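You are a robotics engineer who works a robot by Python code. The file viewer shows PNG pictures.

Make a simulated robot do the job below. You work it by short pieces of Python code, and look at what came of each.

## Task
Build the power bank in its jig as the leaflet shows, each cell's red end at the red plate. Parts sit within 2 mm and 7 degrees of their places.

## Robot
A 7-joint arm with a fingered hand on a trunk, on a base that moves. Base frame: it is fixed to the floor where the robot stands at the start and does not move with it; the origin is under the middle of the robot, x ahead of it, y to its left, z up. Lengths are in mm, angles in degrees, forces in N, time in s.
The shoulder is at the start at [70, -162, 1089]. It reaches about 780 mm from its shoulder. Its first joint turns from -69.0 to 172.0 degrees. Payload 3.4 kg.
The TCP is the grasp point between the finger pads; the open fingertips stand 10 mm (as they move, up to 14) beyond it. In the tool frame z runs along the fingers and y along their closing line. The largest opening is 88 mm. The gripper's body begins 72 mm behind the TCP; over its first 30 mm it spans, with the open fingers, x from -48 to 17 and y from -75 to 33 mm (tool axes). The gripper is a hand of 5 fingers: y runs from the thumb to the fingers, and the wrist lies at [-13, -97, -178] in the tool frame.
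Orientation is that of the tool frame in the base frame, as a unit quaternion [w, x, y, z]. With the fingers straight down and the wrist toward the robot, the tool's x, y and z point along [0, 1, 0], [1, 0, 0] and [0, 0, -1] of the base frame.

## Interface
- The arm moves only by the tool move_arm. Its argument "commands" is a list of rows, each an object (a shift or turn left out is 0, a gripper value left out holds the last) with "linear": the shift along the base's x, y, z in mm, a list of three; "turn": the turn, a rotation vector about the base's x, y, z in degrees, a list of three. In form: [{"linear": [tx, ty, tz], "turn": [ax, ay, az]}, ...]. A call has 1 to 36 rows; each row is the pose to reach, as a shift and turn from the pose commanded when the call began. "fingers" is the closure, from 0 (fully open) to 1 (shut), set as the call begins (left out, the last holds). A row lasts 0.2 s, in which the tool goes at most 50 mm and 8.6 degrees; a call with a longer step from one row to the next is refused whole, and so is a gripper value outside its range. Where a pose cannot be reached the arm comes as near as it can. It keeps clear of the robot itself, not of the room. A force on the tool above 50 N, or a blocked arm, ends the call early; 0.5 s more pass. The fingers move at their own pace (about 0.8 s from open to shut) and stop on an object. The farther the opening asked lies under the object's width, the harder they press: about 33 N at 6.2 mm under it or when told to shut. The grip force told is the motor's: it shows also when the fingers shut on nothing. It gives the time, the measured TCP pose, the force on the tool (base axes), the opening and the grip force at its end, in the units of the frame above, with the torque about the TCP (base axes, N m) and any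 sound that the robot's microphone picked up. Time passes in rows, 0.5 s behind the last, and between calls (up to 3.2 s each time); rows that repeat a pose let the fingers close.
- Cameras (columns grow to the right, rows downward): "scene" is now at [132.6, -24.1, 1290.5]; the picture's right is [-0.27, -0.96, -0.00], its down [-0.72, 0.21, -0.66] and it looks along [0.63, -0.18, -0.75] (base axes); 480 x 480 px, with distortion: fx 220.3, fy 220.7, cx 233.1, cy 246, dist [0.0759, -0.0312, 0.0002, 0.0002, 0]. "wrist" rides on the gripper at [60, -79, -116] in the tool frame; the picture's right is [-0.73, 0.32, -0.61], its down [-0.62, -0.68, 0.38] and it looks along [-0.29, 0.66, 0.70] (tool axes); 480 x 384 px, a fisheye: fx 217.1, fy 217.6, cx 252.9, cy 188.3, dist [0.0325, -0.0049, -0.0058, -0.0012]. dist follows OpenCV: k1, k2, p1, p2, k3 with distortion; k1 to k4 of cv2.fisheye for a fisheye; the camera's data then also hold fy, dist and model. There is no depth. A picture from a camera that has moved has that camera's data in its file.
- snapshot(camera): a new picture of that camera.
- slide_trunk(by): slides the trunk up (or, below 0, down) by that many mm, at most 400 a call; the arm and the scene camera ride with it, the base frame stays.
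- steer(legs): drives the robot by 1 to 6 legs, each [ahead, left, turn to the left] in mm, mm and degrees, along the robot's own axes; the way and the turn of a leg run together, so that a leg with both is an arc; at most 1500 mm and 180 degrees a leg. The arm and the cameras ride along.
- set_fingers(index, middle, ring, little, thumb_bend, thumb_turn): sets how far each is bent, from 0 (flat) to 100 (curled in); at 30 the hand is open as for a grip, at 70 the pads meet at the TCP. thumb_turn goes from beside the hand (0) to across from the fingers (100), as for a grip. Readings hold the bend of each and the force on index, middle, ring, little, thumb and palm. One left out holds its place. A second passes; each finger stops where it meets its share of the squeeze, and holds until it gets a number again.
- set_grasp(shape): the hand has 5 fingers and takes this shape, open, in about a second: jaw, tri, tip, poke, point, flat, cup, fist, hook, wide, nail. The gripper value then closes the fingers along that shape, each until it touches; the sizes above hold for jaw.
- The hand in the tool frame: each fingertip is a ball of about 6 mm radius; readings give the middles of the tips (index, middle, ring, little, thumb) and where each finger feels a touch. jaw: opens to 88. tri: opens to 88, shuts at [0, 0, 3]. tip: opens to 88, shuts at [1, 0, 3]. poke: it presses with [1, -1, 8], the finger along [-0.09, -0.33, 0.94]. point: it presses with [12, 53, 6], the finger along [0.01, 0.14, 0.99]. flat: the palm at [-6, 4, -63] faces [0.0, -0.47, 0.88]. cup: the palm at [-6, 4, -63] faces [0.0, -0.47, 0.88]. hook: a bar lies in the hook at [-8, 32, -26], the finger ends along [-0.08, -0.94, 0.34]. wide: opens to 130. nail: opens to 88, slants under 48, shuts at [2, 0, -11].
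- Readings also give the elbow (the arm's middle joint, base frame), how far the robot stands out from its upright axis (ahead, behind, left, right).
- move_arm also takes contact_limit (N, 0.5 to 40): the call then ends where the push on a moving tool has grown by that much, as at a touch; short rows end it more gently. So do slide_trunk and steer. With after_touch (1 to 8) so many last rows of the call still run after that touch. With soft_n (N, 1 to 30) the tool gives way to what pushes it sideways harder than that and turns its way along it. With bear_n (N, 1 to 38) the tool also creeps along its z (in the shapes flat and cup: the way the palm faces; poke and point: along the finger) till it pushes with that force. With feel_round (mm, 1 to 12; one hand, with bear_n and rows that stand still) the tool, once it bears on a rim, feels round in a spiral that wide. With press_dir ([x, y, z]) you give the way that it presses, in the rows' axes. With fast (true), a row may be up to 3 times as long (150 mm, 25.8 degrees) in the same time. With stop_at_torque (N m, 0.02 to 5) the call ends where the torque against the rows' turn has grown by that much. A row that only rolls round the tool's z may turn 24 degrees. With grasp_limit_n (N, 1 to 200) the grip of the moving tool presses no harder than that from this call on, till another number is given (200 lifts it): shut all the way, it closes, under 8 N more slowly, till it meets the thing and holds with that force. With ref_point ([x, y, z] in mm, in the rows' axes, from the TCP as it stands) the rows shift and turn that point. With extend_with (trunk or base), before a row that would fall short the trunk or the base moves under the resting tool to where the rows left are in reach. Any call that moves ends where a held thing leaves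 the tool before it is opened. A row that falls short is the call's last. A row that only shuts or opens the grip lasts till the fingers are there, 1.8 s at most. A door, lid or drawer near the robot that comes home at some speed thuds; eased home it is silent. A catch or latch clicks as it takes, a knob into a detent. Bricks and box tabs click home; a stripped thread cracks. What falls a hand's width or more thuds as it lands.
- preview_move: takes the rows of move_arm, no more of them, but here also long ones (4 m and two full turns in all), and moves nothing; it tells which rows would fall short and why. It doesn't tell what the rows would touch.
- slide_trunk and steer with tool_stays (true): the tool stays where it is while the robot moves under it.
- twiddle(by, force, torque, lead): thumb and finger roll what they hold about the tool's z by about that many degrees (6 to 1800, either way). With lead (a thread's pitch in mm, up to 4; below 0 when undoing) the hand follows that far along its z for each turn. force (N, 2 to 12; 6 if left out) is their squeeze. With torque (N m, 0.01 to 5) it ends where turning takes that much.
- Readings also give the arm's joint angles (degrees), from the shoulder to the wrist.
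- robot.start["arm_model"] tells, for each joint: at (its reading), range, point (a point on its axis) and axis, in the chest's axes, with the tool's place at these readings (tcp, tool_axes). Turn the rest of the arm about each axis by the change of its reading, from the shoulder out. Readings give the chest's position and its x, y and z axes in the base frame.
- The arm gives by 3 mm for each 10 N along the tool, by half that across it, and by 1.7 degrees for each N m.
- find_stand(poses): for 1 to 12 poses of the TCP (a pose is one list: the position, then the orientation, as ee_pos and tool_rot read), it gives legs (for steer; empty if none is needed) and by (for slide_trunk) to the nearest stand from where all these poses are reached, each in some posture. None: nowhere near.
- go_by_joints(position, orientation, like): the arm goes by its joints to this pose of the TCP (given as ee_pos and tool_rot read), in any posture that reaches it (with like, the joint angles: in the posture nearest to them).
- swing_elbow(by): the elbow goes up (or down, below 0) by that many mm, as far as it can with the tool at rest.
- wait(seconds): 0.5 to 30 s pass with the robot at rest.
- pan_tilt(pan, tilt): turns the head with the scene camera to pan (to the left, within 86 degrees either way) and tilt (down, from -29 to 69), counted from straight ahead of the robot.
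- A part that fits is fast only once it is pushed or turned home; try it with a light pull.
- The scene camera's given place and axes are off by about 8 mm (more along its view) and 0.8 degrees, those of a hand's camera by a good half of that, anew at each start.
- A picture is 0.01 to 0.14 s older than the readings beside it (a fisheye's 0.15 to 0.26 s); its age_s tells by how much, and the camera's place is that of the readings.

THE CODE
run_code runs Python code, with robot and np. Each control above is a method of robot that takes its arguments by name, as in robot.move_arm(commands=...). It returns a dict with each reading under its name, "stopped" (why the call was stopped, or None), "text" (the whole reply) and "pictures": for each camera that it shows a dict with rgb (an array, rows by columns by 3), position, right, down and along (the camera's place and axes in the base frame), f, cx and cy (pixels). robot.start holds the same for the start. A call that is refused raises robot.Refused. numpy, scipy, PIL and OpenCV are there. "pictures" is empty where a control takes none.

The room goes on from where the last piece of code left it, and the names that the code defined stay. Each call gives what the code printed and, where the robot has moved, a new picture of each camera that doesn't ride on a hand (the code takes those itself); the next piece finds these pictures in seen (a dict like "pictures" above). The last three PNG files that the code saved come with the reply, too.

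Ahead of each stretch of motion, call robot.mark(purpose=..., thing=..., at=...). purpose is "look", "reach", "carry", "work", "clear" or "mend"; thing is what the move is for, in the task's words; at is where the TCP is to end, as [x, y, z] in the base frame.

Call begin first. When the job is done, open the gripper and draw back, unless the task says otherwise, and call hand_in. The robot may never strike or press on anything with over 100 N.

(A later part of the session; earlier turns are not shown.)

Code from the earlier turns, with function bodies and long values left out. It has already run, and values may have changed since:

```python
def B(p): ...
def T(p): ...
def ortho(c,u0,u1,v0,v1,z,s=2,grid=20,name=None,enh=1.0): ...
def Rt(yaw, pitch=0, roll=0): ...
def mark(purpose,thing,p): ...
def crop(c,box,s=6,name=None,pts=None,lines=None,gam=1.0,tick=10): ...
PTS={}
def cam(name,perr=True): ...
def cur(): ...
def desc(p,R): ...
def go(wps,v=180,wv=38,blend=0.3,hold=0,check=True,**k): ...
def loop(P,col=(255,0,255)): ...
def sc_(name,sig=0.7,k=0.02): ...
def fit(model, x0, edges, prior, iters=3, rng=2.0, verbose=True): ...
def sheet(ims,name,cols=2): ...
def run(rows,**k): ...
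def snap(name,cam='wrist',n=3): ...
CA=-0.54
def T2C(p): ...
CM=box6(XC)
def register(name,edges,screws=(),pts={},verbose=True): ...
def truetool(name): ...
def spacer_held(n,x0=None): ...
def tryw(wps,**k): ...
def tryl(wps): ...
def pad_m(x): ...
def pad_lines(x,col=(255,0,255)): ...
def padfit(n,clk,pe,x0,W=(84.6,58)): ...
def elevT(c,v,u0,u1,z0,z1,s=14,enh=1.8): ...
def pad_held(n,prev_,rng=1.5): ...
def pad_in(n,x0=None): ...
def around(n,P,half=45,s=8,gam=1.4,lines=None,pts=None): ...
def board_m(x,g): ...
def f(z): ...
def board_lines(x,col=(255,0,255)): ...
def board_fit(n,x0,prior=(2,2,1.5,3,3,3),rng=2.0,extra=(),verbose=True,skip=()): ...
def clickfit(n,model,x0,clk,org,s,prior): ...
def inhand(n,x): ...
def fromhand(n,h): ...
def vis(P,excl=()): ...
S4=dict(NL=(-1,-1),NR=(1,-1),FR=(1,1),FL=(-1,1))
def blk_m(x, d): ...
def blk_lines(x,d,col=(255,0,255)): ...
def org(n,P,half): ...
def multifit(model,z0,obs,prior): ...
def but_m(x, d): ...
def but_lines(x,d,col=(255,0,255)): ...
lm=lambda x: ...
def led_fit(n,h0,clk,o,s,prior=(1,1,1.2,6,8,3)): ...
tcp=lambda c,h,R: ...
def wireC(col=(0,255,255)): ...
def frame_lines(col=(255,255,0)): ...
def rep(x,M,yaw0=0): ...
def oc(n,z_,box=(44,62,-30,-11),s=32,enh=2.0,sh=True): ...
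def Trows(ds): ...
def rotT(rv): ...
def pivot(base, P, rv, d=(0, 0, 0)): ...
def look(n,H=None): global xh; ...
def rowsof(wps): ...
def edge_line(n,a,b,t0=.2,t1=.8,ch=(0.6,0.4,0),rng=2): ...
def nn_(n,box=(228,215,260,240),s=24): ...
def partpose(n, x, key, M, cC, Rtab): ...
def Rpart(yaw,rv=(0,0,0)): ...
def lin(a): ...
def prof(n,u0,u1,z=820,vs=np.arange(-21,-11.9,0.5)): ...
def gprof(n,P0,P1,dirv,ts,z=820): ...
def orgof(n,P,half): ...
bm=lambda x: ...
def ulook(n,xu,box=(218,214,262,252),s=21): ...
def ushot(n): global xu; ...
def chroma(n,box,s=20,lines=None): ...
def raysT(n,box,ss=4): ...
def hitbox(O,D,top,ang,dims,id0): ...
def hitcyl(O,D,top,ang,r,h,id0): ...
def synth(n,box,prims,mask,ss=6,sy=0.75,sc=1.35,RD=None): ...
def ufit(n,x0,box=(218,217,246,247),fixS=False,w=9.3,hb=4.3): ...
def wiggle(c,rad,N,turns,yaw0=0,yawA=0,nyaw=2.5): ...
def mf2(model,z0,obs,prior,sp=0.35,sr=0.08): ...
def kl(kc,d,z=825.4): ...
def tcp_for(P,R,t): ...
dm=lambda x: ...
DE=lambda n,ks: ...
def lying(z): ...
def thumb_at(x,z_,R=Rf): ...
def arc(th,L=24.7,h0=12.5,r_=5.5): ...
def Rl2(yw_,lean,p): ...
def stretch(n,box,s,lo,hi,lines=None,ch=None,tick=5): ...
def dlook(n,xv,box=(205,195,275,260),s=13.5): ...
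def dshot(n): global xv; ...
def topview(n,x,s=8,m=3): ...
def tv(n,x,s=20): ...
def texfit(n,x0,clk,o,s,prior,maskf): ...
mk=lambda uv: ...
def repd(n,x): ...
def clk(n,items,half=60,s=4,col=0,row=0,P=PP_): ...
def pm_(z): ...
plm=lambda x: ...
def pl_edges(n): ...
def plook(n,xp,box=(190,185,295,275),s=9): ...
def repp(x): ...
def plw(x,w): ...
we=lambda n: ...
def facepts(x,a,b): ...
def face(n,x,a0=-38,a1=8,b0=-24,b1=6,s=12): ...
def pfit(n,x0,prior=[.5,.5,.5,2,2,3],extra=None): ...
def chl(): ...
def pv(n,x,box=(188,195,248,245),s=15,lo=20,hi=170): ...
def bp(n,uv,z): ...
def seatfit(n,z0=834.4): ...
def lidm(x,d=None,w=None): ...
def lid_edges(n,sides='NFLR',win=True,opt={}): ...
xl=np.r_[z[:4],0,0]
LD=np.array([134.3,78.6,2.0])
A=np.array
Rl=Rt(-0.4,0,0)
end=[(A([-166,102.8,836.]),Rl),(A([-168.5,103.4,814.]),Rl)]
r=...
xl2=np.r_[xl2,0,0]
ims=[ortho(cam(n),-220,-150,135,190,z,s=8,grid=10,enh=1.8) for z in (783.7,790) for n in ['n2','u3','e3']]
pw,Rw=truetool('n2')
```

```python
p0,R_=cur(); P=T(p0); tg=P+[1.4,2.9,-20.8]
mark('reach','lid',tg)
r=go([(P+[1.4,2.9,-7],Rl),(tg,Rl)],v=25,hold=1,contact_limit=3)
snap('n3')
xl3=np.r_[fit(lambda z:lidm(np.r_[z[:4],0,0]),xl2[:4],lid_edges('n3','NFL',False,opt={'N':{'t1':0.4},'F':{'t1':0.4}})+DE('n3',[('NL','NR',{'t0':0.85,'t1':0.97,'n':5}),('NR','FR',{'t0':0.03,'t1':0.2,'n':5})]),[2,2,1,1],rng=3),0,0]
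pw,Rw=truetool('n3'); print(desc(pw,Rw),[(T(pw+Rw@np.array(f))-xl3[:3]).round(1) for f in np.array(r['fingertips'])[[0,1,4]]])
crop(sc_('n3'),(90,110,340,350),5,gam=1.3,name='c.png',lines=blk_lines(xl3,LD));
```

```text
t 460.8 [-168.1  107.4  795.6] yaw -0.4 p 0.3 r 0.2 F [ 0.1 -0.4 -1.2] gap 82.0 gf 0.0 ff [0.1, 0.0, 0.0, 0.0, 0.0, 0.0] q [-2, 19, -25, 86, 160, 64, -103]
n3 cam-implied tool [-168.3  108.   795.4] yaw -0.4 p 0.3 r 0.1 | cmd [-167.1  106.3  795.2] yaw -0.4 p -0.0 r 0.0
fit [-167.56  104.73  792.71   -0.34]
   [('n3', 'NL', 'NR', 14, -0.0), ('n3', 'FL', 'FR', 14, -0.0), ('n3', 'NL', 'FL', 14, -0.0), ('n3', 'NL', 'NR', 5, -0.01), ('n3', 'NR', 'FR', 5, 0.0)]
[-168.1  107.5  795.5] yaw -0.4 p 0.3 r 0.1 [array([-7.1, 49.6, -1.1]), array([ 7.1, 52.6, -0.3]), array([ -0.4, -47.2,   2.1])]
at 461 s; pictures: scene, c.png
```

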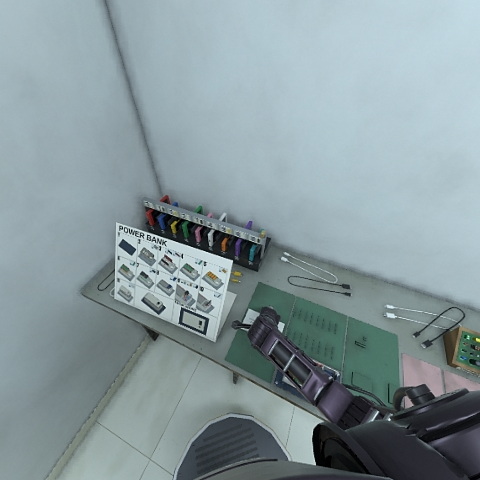

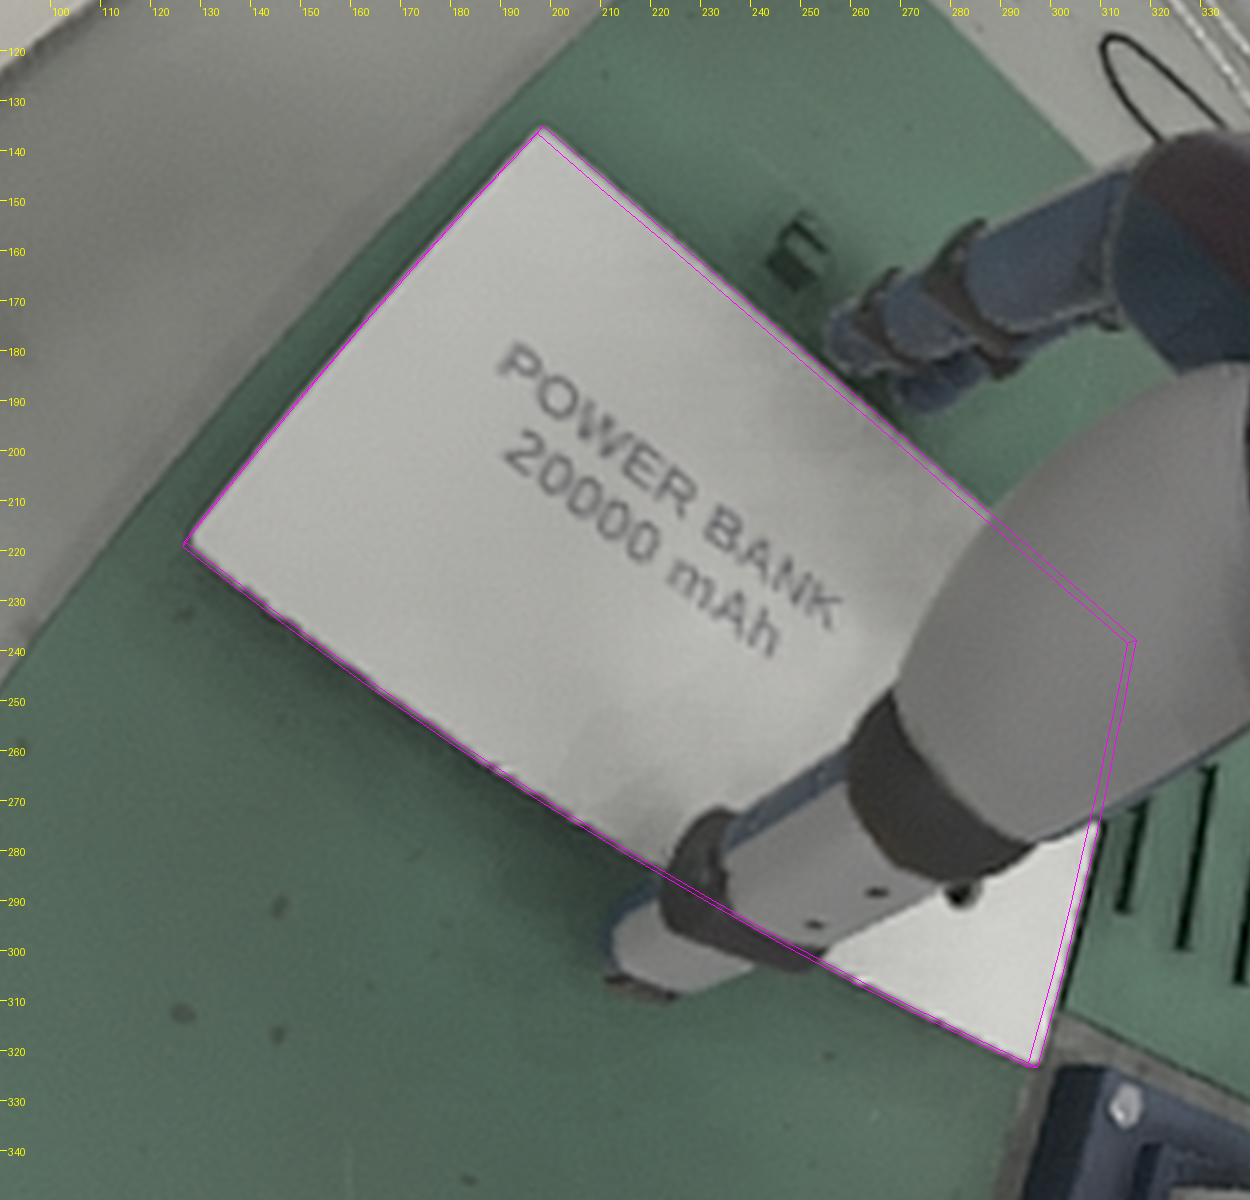

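```python
r=run(Trows([(0,-1.0,-0.9)]),contact_limit=3)
r=run(Trows([(0,0,0)]*5),fingers=1.0,grasp_limit_n=6)
print(r['fingertips'])
snap('n4')
def lidfit(n,x0,prior=[2,2,1,1,1,1],rng=2.5,E=None):
    E=E or lid_edges(n,'NFL',False,opt={'N':{'t1':0.4},'F':{'t1':0.62}})+DE(n,[('NL','NR',{'t0':0.83,'t1':0.97,'n':6}),('NR','FR',{'t0':0.03,'t1':0.3,'n':7})])
    return fit(lidm,x0,E,prior,rng=rng)
xl4=lidfit('n4',xl3); HL=inhand('n4',xl4); print(HL[0].round(2))
crop(sc_('n4'),(90,110,340,350),5,gam=1.3,name='c.png',lines=blk_lines(xl4,LD));
```

```text
t 461.4 [-167.8  107.2  795.6] yaw -0.4 p 0.5 r 0.1 F [ 0.5 -0.7  0.8] gap 82.0 gf 0.0 ff [0.0, 0.0, 0.1, 0.0, 0.0, 0.1] q [-2, 18, -25, 86, 160, 64, -103]
t 463.2 [-167.8  107.2  795.6] yaw -0.4 p 0.4 r 0.1 F [-1.4  0.5  0.6] gap 76.2 gf 5.9 ff [1.5, 3.5, 0.1, 0.0, 4.8, 0.1] q [-2, 18, -25, 86, 160, 64, -103]
    mean force: [0.0, 0.18, 0.25]
    touch: [[7.3, 38.5, 1.6], [-8.5, 39.0, 3.3], -, -, [0.5, -39.0, 2.2]]
[[7.0, 43.9, 4.2], [-7.7, 43.4, 3.3], [-21.2, -6.3, -51.2], [-30.1, -6.0, -56.0], [0.3, -42.9, 2.7]]
n4 cam-implied tool [-168.9  106.2  795.6] yaw -0.5 p 0.3 r 0.1 | cmd [-167.1  105.3  794.3] yaw -0.4 p -0.0 r 0.0
fit [-167.63  103.67  795.49   -0.75    0.23    2.09]
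   [('n4', 'NL', 'NR', 10, -0.01), ('n4', 'FL', 'FR', 14, 0.09), ('n4', 'NL', 'FL', 14, 0.02), ('n4', 'NL', 'NR', 0, None), ('n4', 'NR', 'FR', 7, -0.02)]
[-0.62 -2.97  0.02]
at 463 s; pictures: scene, c.png
```

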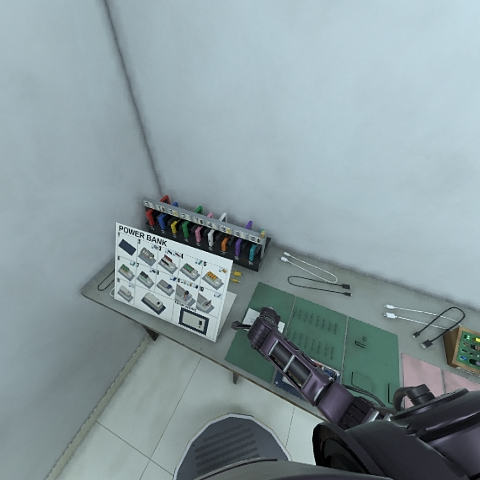

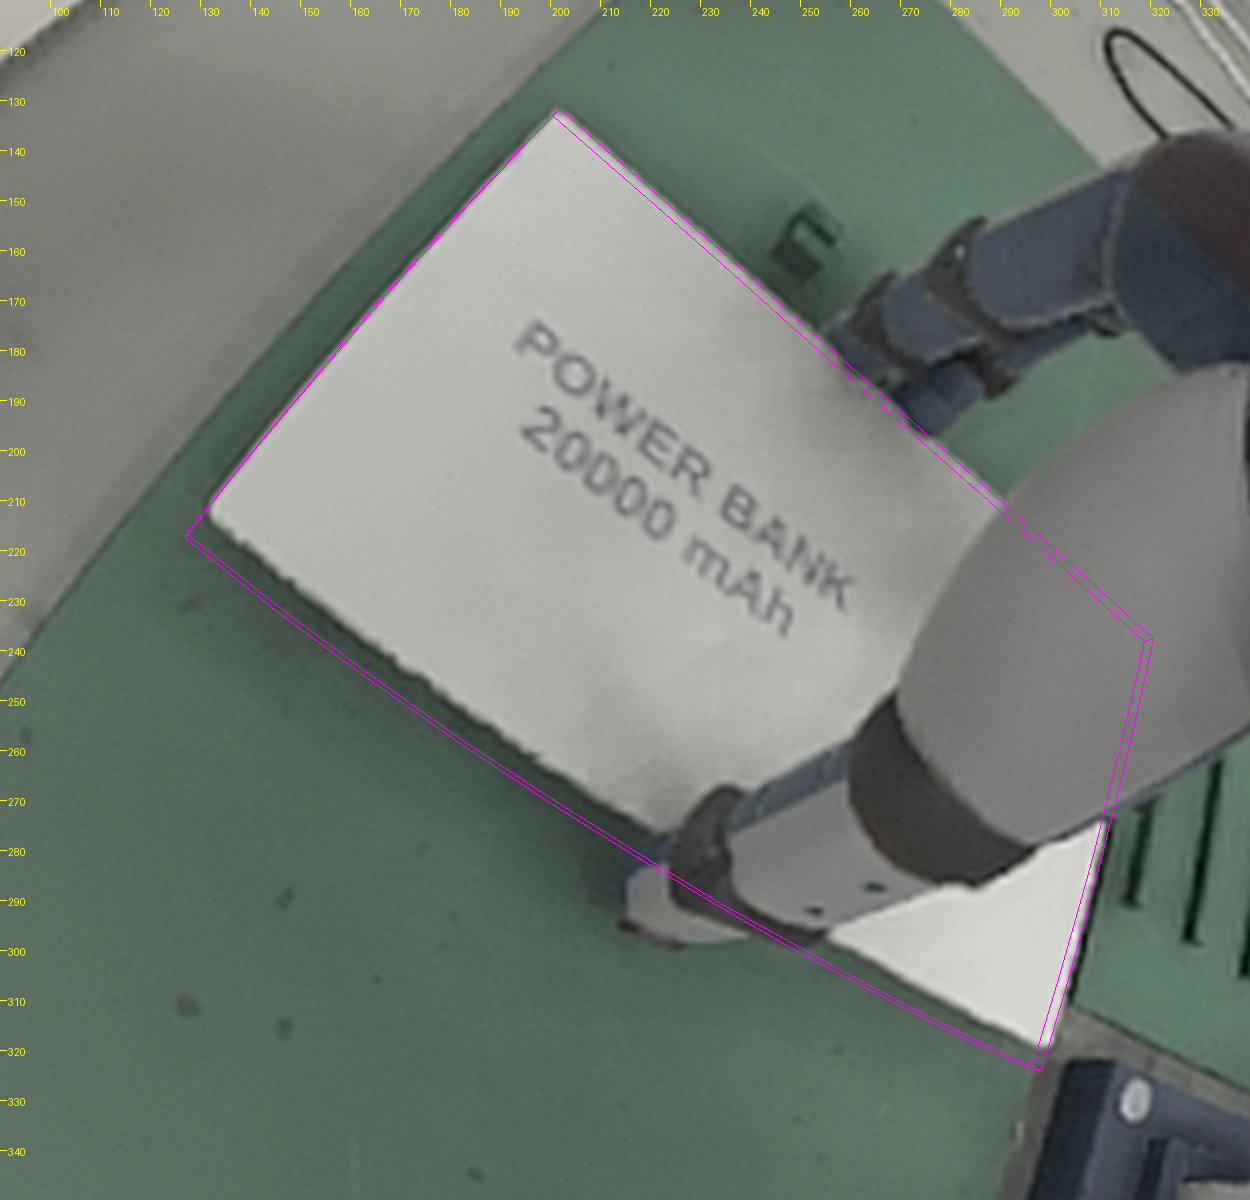

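```python
x0=xl3.copy(); x0[1]+=2.3
xl4=lidfit('n4',x0,prior=[2,2,1,1,.3,.3]); HL=inhand('n4',xl4); print(HL[0].round(2))
p0,R_=cur(); P=T(p0)
mark('carry','lid',[2,14,852])
r=go([(P+[0,0,6],Rl),(P+[0,0,20],Rl)],v=40,hold=1)
print(r['fingertips'])
snap('n5')
xl5=lidfit('n5',fromhand('n5',HL),prior=[1,1,.6,1,1,.6]); HL5=inhand('n5',xl5); print(HL5[0].round(2))
crop(sc_('n5'),(90,110,340,350),5,gam=1.3,name='c.png',lines=blk_lines(xl5,LD));
```

```text
fit [-167.73  106.75  794.25   -0.73   -0.03   -0.3 ]
   [('n4', 'NL', 'NR', 14, -0.0), ('n4', 'FL', 'FR', 14, -0.0), ('n4', 'NL', 'FL', 14, -0.0), ('n4', 'NL', 'NR', 6, 0.05), ('n4', 'NR', 'FR', 7, -0.11)]
[-0.49  0.11  1.24]
t 464.6 [-168.8  105.6  815.4] yaw -0.3 p 0.4 r 0.1 F [ 0.3 -0.6 -1.2] gap 76.2 gf 5.8 ff [1.3, 3.4, 0.0, 0.0, 4.9, 0.0] q [-4, 16, -21, 91, 159, 67, -109]
    touch: [[8.0, 38.5, 1.5], [-8.4, 39.3, 3.0], -, -, [-0.4, -38.4, 1.6]]
[[7.0, 43.9, 4.2], [-7.7, 43.4, 3.3], [-20.0, -3.5, -55.2], [-31.0, -4.2, -59.2], [0.3, -42.9, 2.7]]
n5 cam-implied tool [-168.1  105.6  815.4] yaw -0.4 p 0.4 r 0.3 | cmd [-167.1  105.3  814.3] yaw -0.4 p -0.0 r 0.0
fit [-167.86  105.34  814.22   -0.54   -3.25   -0.78]
   [('n5', 'NL', 'NR', 14, 0.02), ('n5', 'FL', 'FR', 14, 0.03), ('n5', 'NL', 'FL', 14, -0.0), ('n5', 'NL', 'NR', 6, 0.0), ('n5', 'NR', 'FR', 7, -0.1)]
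[-0.52 -0.22  1.09]
at 465 s; pictures: scene, c.png
```

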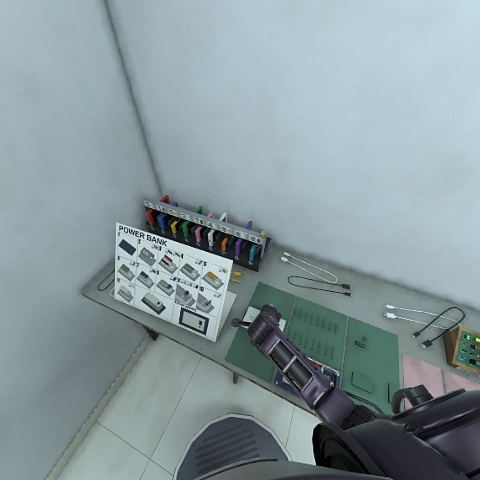

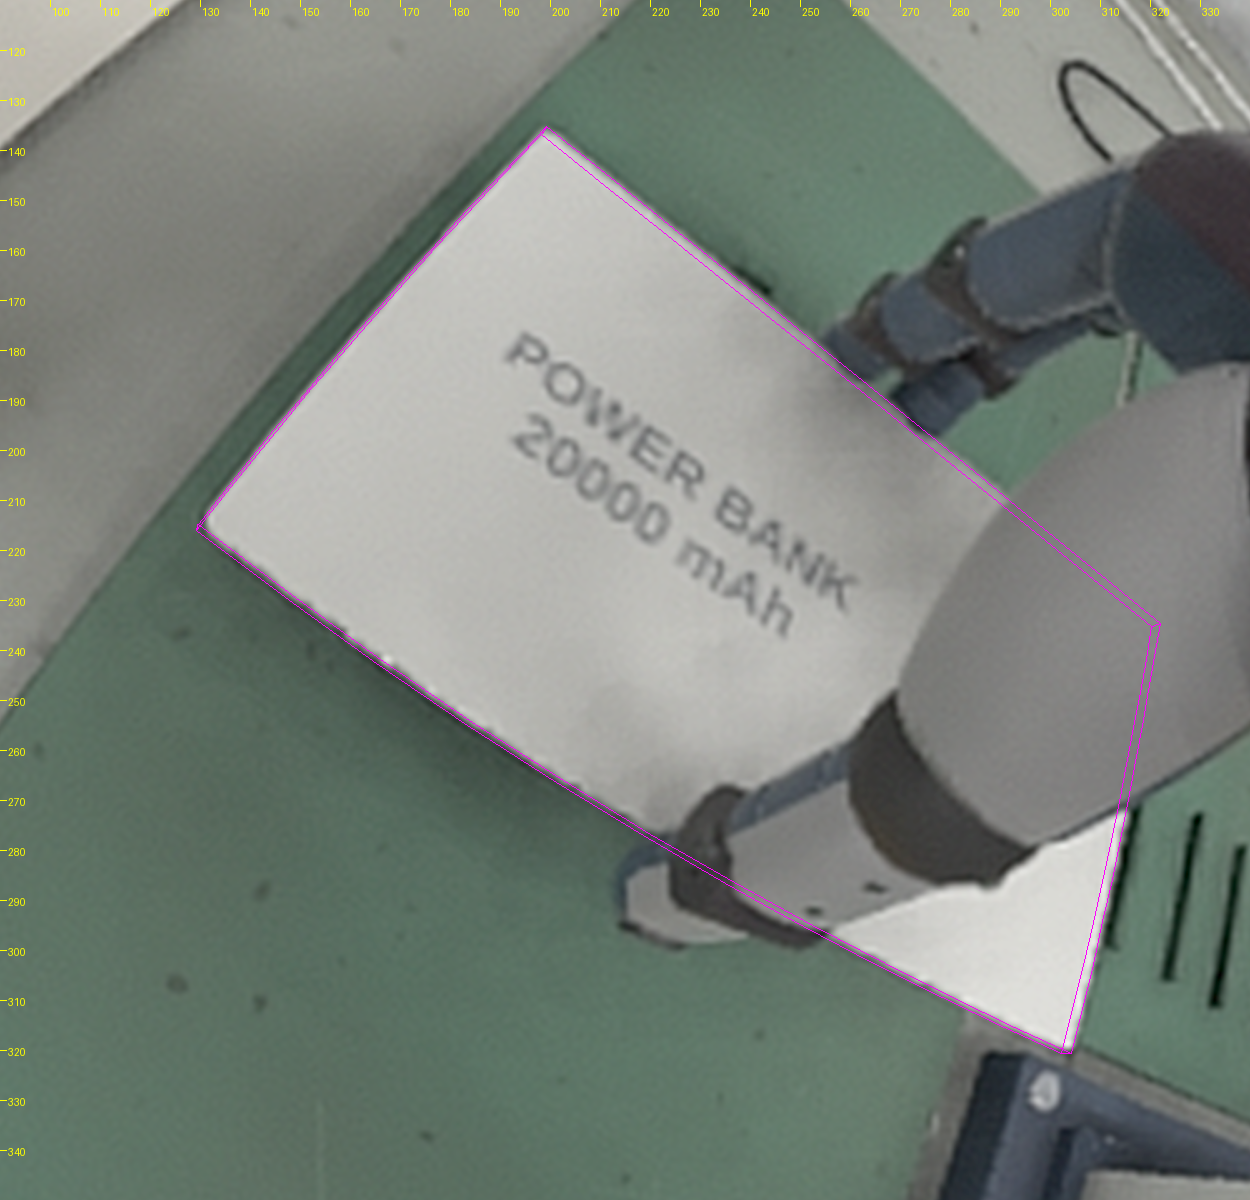

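```python
HL=HL5
tp,tR=partpose('n5',xl5,'t',lidm(xl5),(0,0,853.5),Rpart(0)); print(desc(B(tp),tR))
p0,R_=cur(); P=T(p0)
w=[(A([P[0]+10,P[1]-6,860.]),Rl),(A([tp[0]-22,tp[1]+12,864.]),tR),(tp,tR)]
print(tryw(w,v=110,wv=20))
mark('carry','lid',tp)
r=go(w,v=110,wv=20,hold=2)
print(r['fingertips'])
snap('n6')
xl6=lidfit('n6',fromhand('n6',HL),prior=[1,1,.6,1,1,.6])
crop(sc_('n6'),(70,100,350,384),4.5,gam=1.3,name='c.png',lines=blk_lines(xl6,LD));
```

```text
[  3.   14.  853.6] yaw -0.4 p -0.8 r 3.3
(11, 'every row is in reach')
t 468.2 [  2.4  13.5 852.5] yaw -0.2 p -0.7 r 3.5 F [ 0.1  0.3 -0.4] gap 78.7 gf 6.1 ff [1.2, 3.6, 0.1, 0.0, 4.6, 0.1] q [-44, 28, -6, 119, 158, 54, -101]
    mean force: [-0.09, 0.1, -0.62]
    touch: [[7.1, 38.9, 3.9], [-8.3, 39.1, 2.8], -, -, [-0.2, -38.8, 2.5]]
[[7.0, 43.9, 4.2], [-7.7, 43.4, 3.3], [-20.7, -3.2, -55.2], [-31.0, -4.2, -59.2], [1.1, -44.9, 2.8]]
n6 cam-implied tool [  1.4  13.3 853. ] yaw -0.3 p -0.6 r 3.5 | cmd [  3.   14.  853.6] yaw -0.4 p -0.8 r 3.3
fit [  2.3   12.74 850.63  -0.72  -0.83   0.34]
   [('n6', 'NL', 'NR', 14, -0.02), ('n6', 'FL', 'FR', 14, 0.0), ('n6', 'NL', 'FL', 14, 0.02), ('n6', 'NL', 'NR', 6, 0.07), ('n6', 'NR', 'FR', 7, 0.08)]
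at 468 s; pictures: scene, c.png
```

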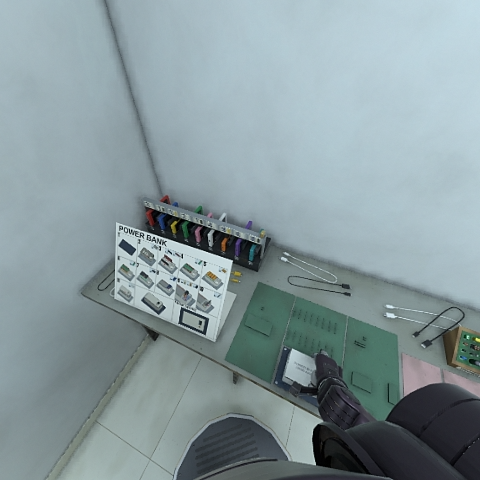

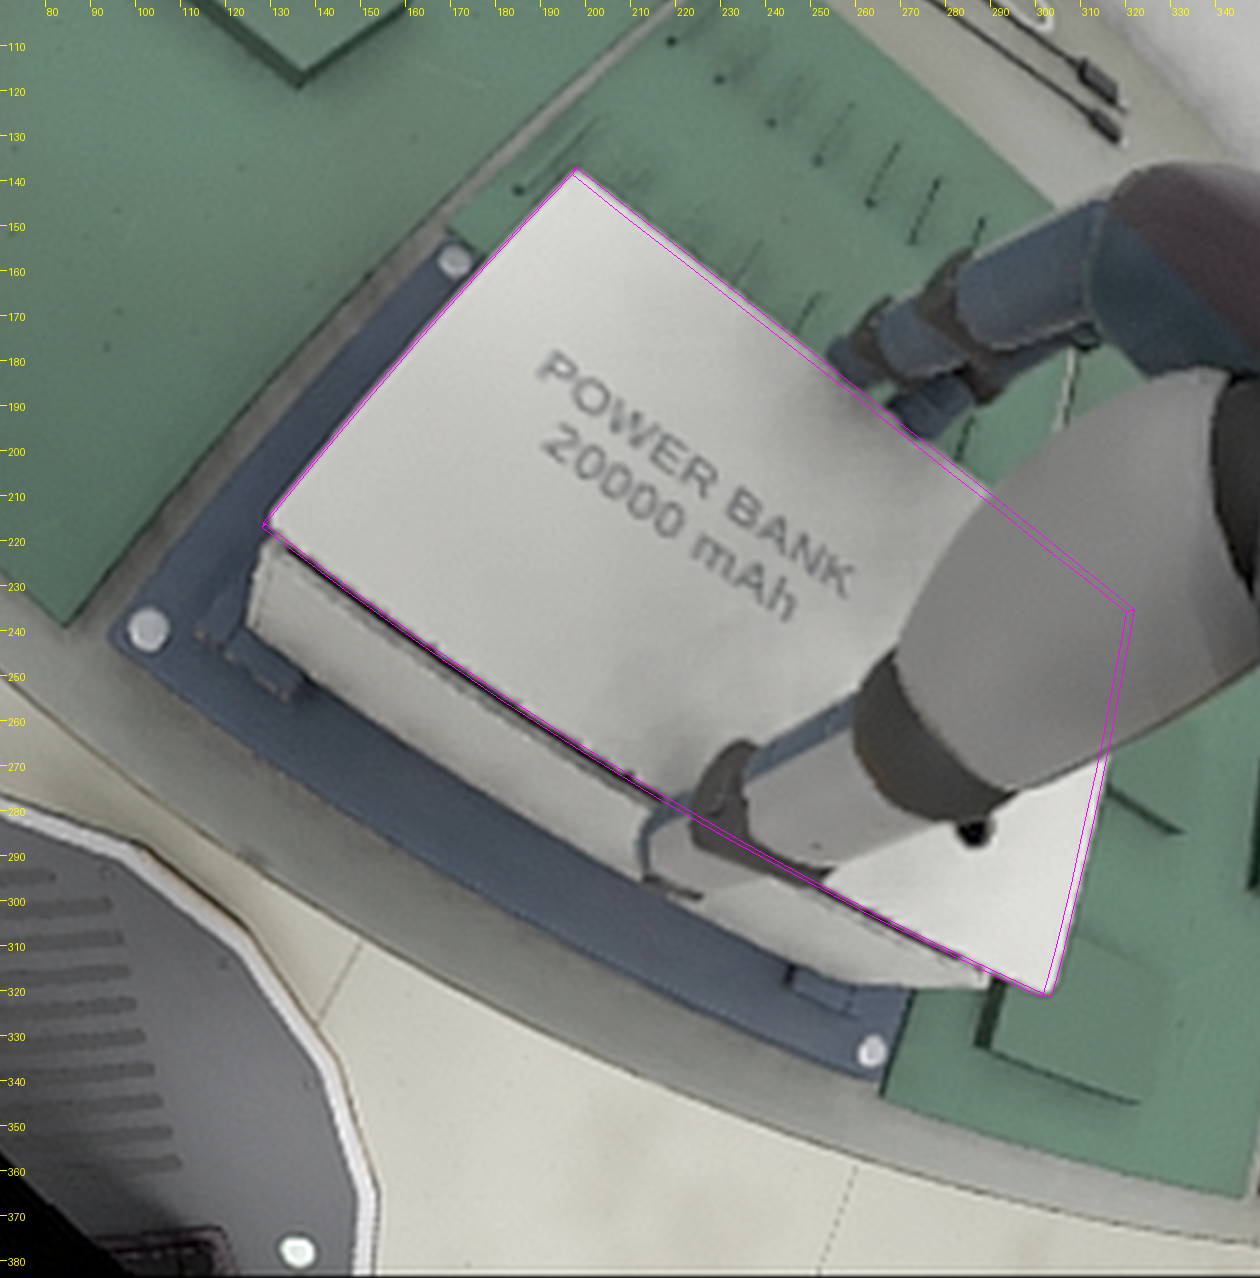

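```python
print([k for k in PTS if k.startswith('s')],list(CM))
GL=[('bNL','bNR',{'t0':0.2,'t1':0.55,'n':8}),('tNL','bNL',{'t0':0.1,'t1':0.8,'n':6}),('tNR','bNR',{'t0':0.1,'t1':0.7,'n':6})]
register('n6',GL+[('iNL','iNR',{'t0':0.05,'t1':0.42,'n':10}),('iNL','iNR',{'t0':0.8,'t1':0.97,'n':5})],('sNR','sNL','sFL'))
xl6=lidfit('n6',fromhand('n6',HL),prior=[1,1,.6,1,1,.6]); HL=inhand('n6',xl6)
def repl(x):
    M=lidm(x); print('lid',T2C(x[:3]).round(2),'ang',(x[3:6]-[CA,0,0]).round(2),{k:T2C(M[k]).round(1).tolist() for k in S4})
repl(xl6)
cl=loop([CM[k] for k in ('tNL','tNR','tFR','tFL')],(0,255,255))+[(CM['tNL'],CM['bNL'],(0,255,255)),(CM['tNR'],CM['bNR'],(0,255,255)),(CM['bNL'],CM['bNR'],(0,255,255))]
def lv(n,x):
    M=lidm(x)
    sheet([around(n,M[k],24,18,gam=1.0,lines=L) for k in ('NL','NR') for L in (None,blk_lines(x,LD)+cl)],'a.png',2)
lv('n6',xl6)
```

```text
['sFL', 'sFR', 'sNL', 'sNR'] ['bNL', 'tNL', 'bNR', 'tNR', 'bFR', 'tFR', 'bFL', 'tFL', 'iNL', 'iNR', 'iFR', 'iFL', 'dLN', 'dLF', 'dRN', 'dRF']
n6 reg [-0.37  0.42 -0.03 -0.1  -0.11 -0.04] ['sNR', 'sNL'] n 35 rms 0.68 tool [  2.   13.3 852.6] yaw -0.2 p -0.8 r 3.5
fit [  2.33  12.6  850.48  -0.74  -0.85   0.49]
   [('n6', 'NL', 'NR', 14, -0.02), ('n6', 'FL', 'FR', 14, 0.0), ('n6', 'NL', 'FL', 14, 0.02), ('n6', 'NL', 'NR', 6, 0.07), ('n6', 'NR', 'FR', 7, 0.08)]
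lid [  0.2   -1.5  850.48] ang [-0.2  -0.85  0.49] {'NL': [-67.1, -40.6, 849.1], 'NR': [67.2, -41.0, 851.1], 'FR': [67.5, 37.6, 851.8], 'FL': [-66.8, 38.0, 849.8]}
at 468 s; pictures: a.png
```

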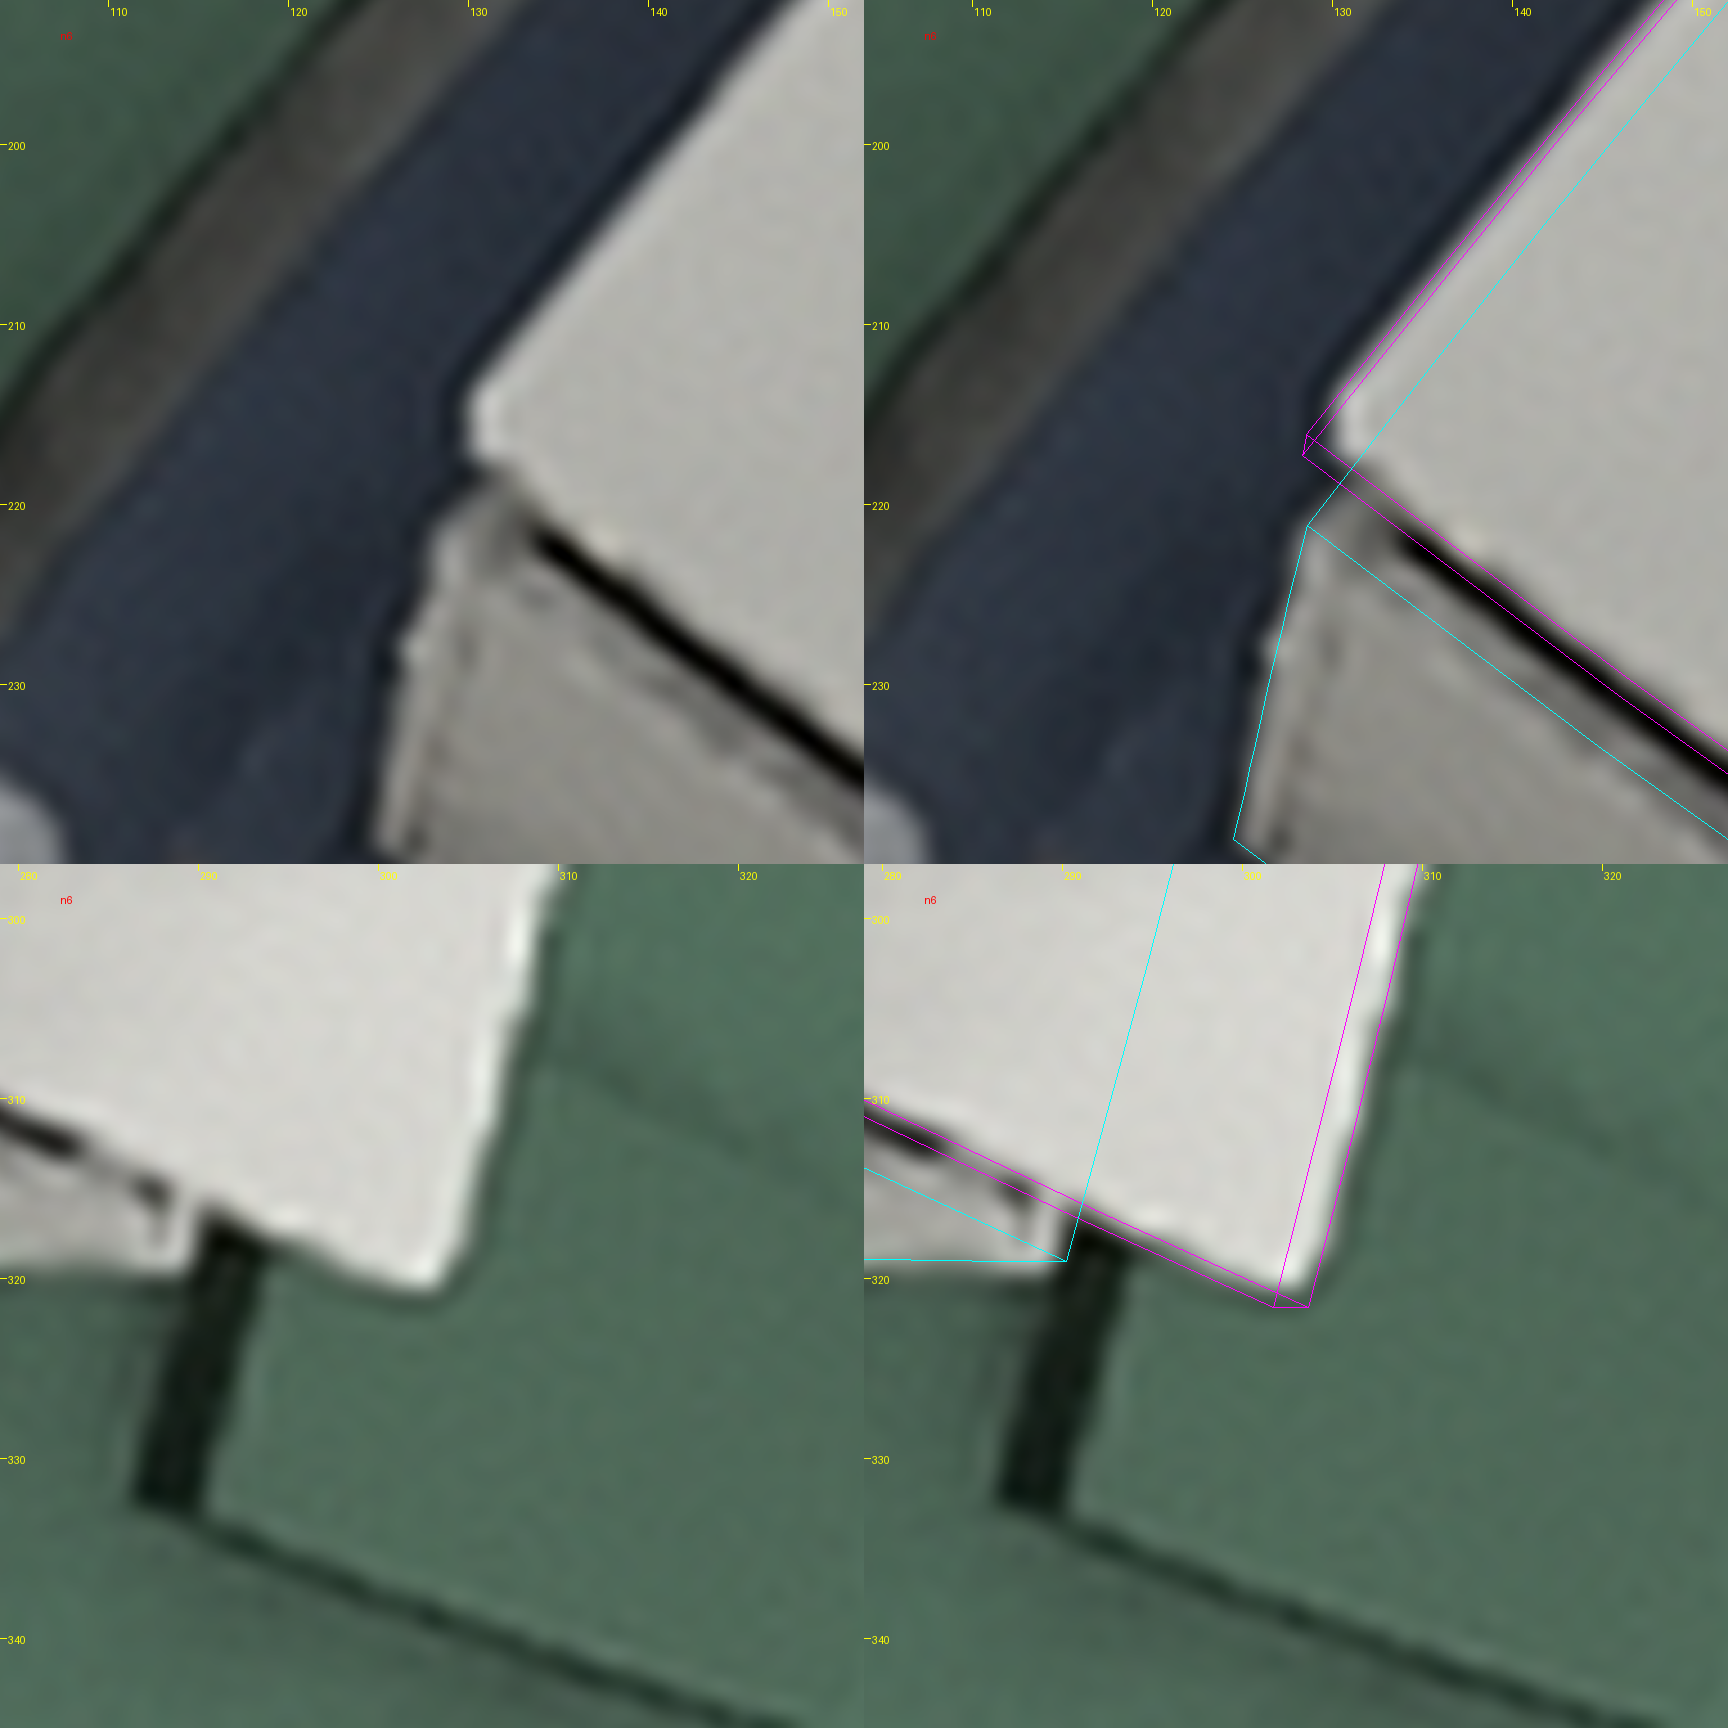

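```python
register('n6',GL,('sNR','sNL','sFL'))
xl6=lidfit('n6',fromhand('n6',HL),prior=[1,1,.6,1,1,.4]); HL=inhand('n6',xl6); repl(xl6); print(HL[0].round(2))
tp,tR=partpose('n6',xl6,'t',lidm(xl6),(0,0,843.6),Rpart(0)); print(desc(B(tp),tR))
mark('carry','lid',tp)
r=go([(tp+[0,0,3.5],tR),(tp,tR)],v=12,wv=6,hold=1,contact_limit=2.5)
snap('n7'); register('n7',GL,('sNR','sNL','sFL'))
xl7=lidfit('n7',fromhand('n7',HL),prior=[1,1,.6,1,1,.4]); repl(xl7); print(inhand('n7',xl7)[0].round(2))
lv('n7',xl7)
```

```text
n6 reg [ 0.31 -0.34 -0.23  0.   -0.01 -0.01] ['sNR', 'sNL'] n 20 rms 0.25 tool [  2.   13.6 853.3] yaw -0.2 p -0.6 r 3.5
fit [  2.27  12.95 851.04  -0.78  -0.96   0.45]
   [('n6', 'NL', 'NR', 14, 0.01), ('n6', 'FL', 'FR', 14, 0.01), ('n6', 'NL', 'FL', 14, 0.02), ('n6', 'NL', 'NR', 6, 0.06), ('n6', 'NR', 'FR', 7, -0.01)]
lid [  0.13  -1.15 851.04] ang [-0.24 -0.96  0.45] {'NL': [-67.2, -40.2, 849.6], 'NR': [67.1, -40.7, 851.9], 'FR': [67.4, 37.9, 852.5], 'FL': [-66.9, 38.4, 850.2]}
[-0.41 -0.71  2.2 ]
[  2.9  15.2 846.2] yaw -0.2 p -0.3 r 4.2
t 469.6 [  2.   15.8 845.6] yaw -0.1 p -0.3 r 4.3 F [ 0.3  0.1 -0.3] gap 77.7 gf 6.0 ff [1.1, 3.6, 0.0, 0.1, 4.7, 0.0] q [-43, 28, -6, 117, 158, 52, -101]
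    touch: [[7.1, 39.4, 4.2], [-8.0, 38.6, 3.1], -, -, [-0.3, -38.6, 2.8]]
n7 cam-implied tool [  1.2  15.4 845.9] yaw -0.3 p -0.3 r 4.4 | cmd [  2.9  15.2 846.2] yaw -0.2 p -0.3 r 4.2
n7 reg [ 0.79 -0.35  0.11 -0.01 -0.04  0.01] ['sNR', 'sNL'] n 20 rms 0.15 tool [  2.3  16.2 846.3] yaw -0.2 p -0.3 r 4.3
fit [  2.67  15.55 844.26  -0.45  -0.69   0.03]
   [('n7', 'NL', 'NR', 14, -0.09), ('n7', 'FL', 'FR', 14, 0.04), ('n7', 'NL', 'FL', 14, 0.0), ('n7', 'NL', 'NR', 6, -0.0), ('n7', 'NR', 'FR', 7, 0.01)]
lid [  0.51   1.46 844.26] ang [ 0.09 -0.69  0.03] {'NL': [-66.6, -38.0, 843.4], 'NR': [67.7, -37.7, 845.1], 'FR': [67.6, 40.9, 845.1], 'FL': [-66.7, 40.6, 843.5]}
[-0.58 -0.65  2.03]
at 470 s; pictures: scene, a.png
```

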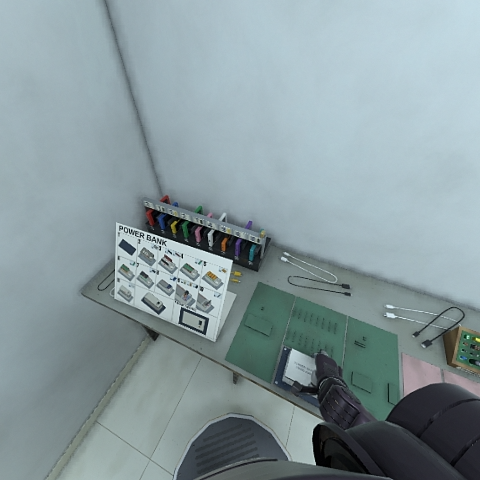

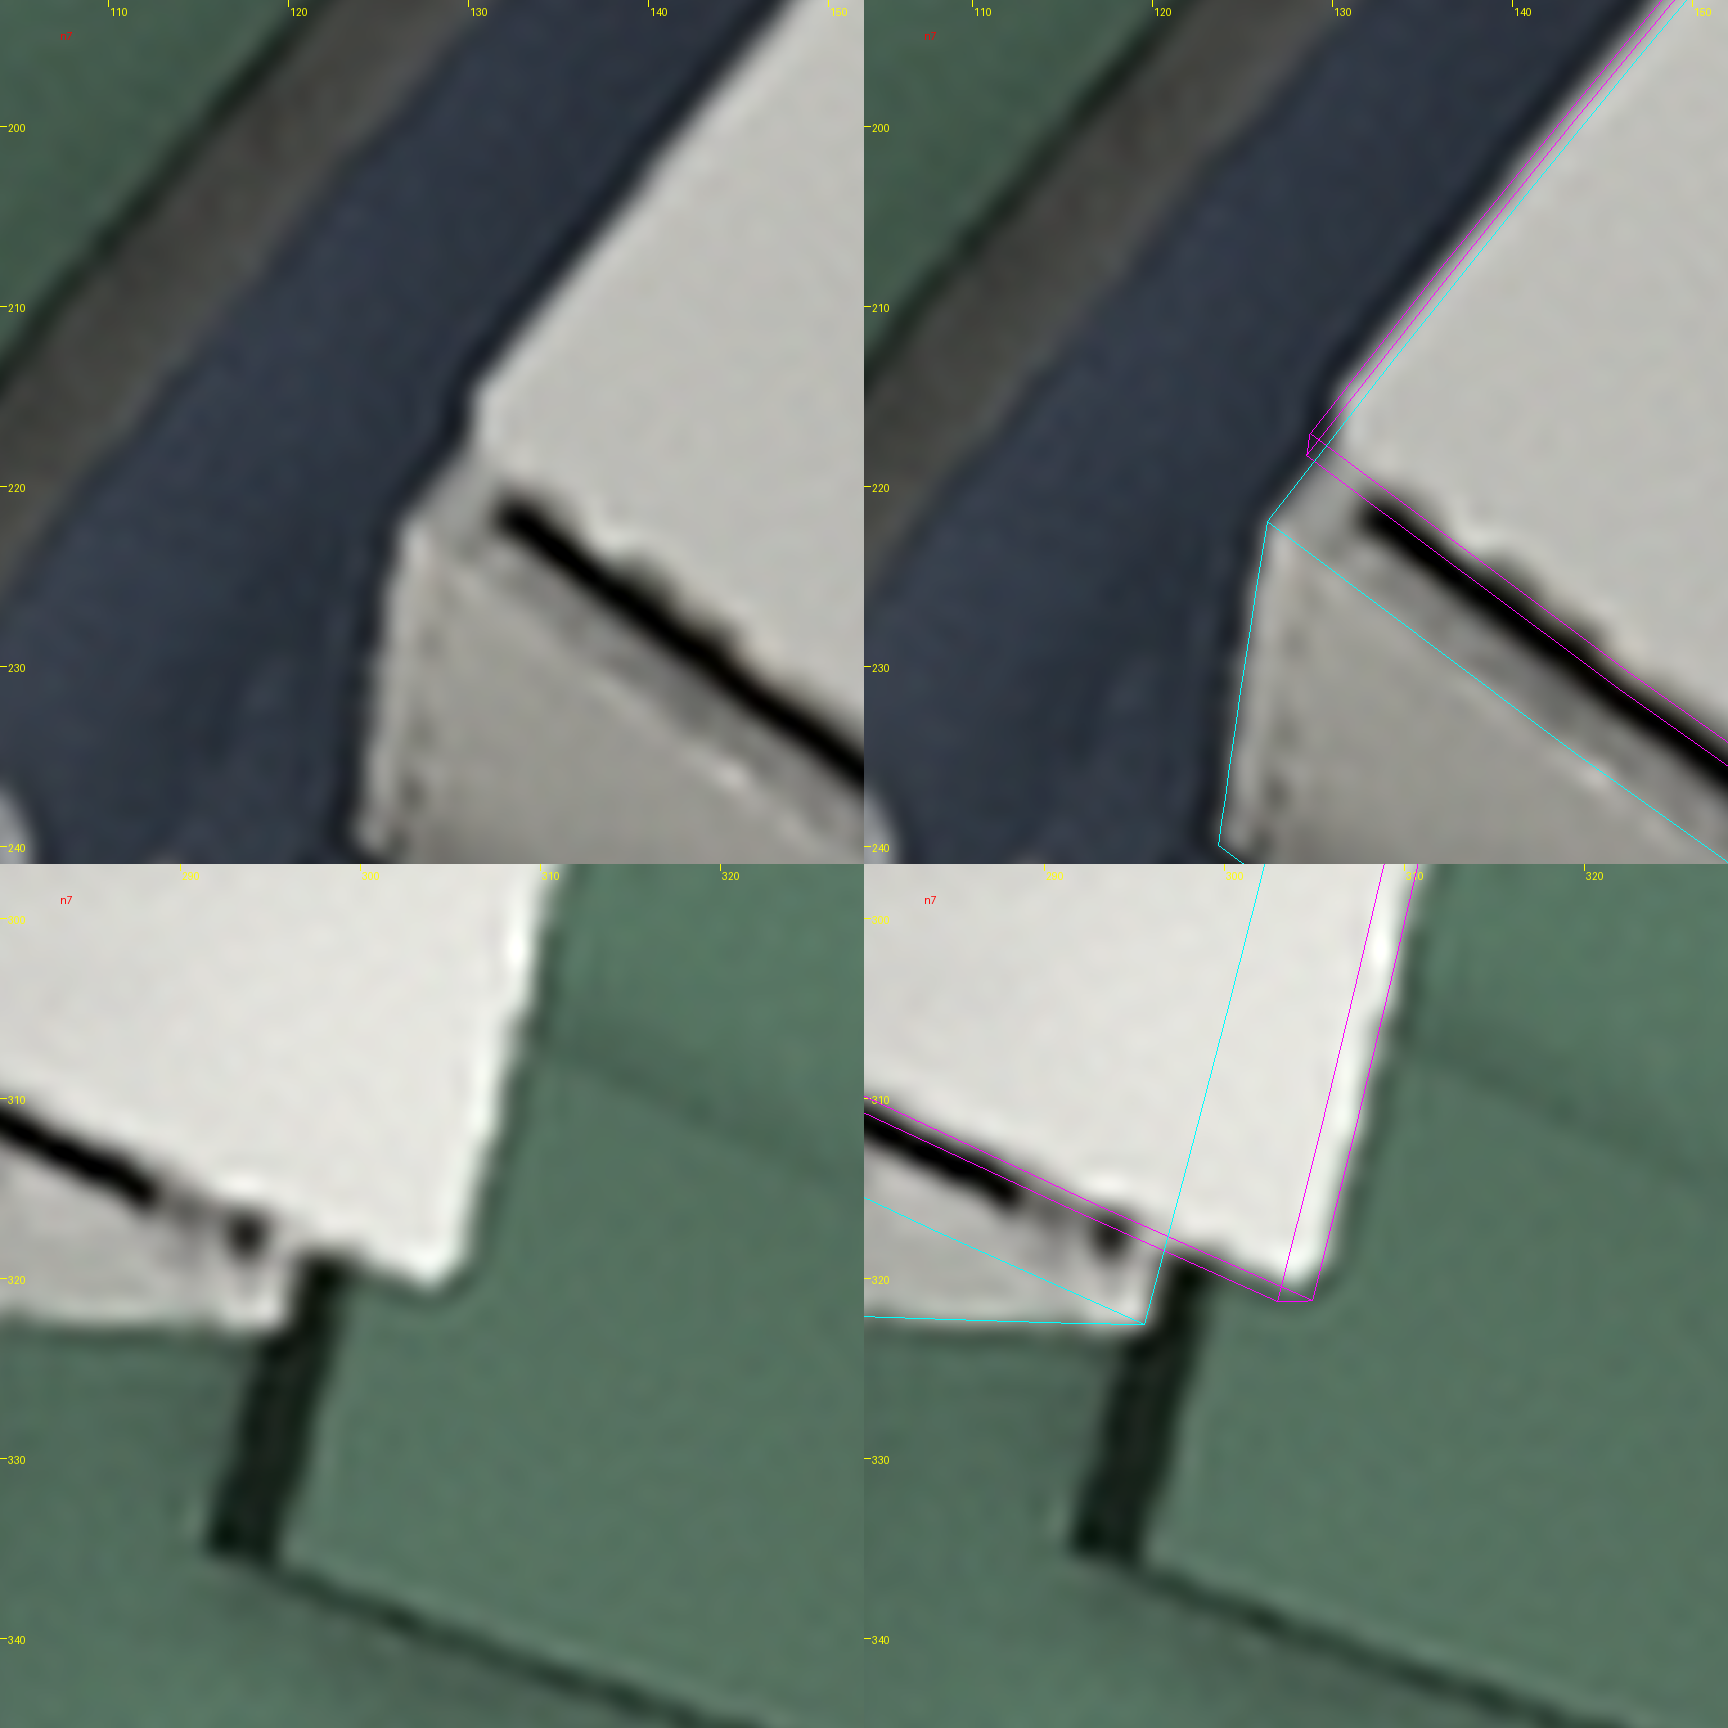

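```python
HL=inhand('n7',xl7)
tp,tR=partpose('n7',xl7,'t',lidm(xl7),(0,0.1,842.2),Rpart(0)); print(desc(B(tp),tR))
mark('carry','lid',tp)
r=go([(tp+[0,0,1.2],tR),(tp,tR)],v=6,wv=4,hold=1,contact_limit=2.5)
snap('n8'); register('n8',GL,('sNR','sNL','sFL'))
xl8=lidfit('n8',fromhand('n8',HL),prior=[1,1,.6,1,1,.4]); repl(xl8); print(inhand('n8',xl8)[0].round(2))
lv('n8',xl8)
```

```text
[  2.4  13.9 844.1] yaw -0.3 p -0.3 r 4.9
t 470.8 [  1.5  15.  844.1] yaw -0.4 p -0.1 r 4.8 F [ 0.3  0.1 -0.5] gap 77.7 gf 6.0 ff [1.1, 3.5, 0.0, 0.0, 4.6, 0.1] q [-43, 28, -6, 117, 159, 52, -100]
    touch: [[6.5, 38.9, 3.9], [-7.8, 39.5, 2.5], -, -, [0.1, -39.5, 3.3]]
n8 cam-implied tool [  1.   15.3 845. ] yaw -0.3 p -0.1 r 4.9 | cmd [  2.4  13.8 844.1] yaw -0.2 p -0.3 r 4.9
n8 reg [-0.33 -0.11 -0.3  -0.02  0.04  0.05] ['sNR', 'sNL'] n 20 rms 0.18 tool [  0.9  14.8 844.5] yaw -0.3 p -0.1 r 4.9
fit [  1.29  14.37 842.39  -0.51  -0.19  -0.38]
   [('n8', 'NL', 'NR', 13, -0.01), ('n8', 'FL', 'FR', 14, 0.03), ('n8', 'NL', 'FL', 14, 0.0), ('n8', 'NL', 'NR', 6, 0.1), ('n8', 'NR', 'FR', 7, 0.04)]
lid [ -0.86   0.26 842.39] ang [ 0.03 -0.19 -0.38] {'NL': [-68.0, -39.1, 842.4], 'NR': [66.3, -39.0, 842.9], 'FR': [66.3, 39.6, 842.3], 'FL': [-68.0, 39.5, 841.9]}
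[-0.58 -0.44  2.11]
at 471 s; pictures: scene, a.png
```

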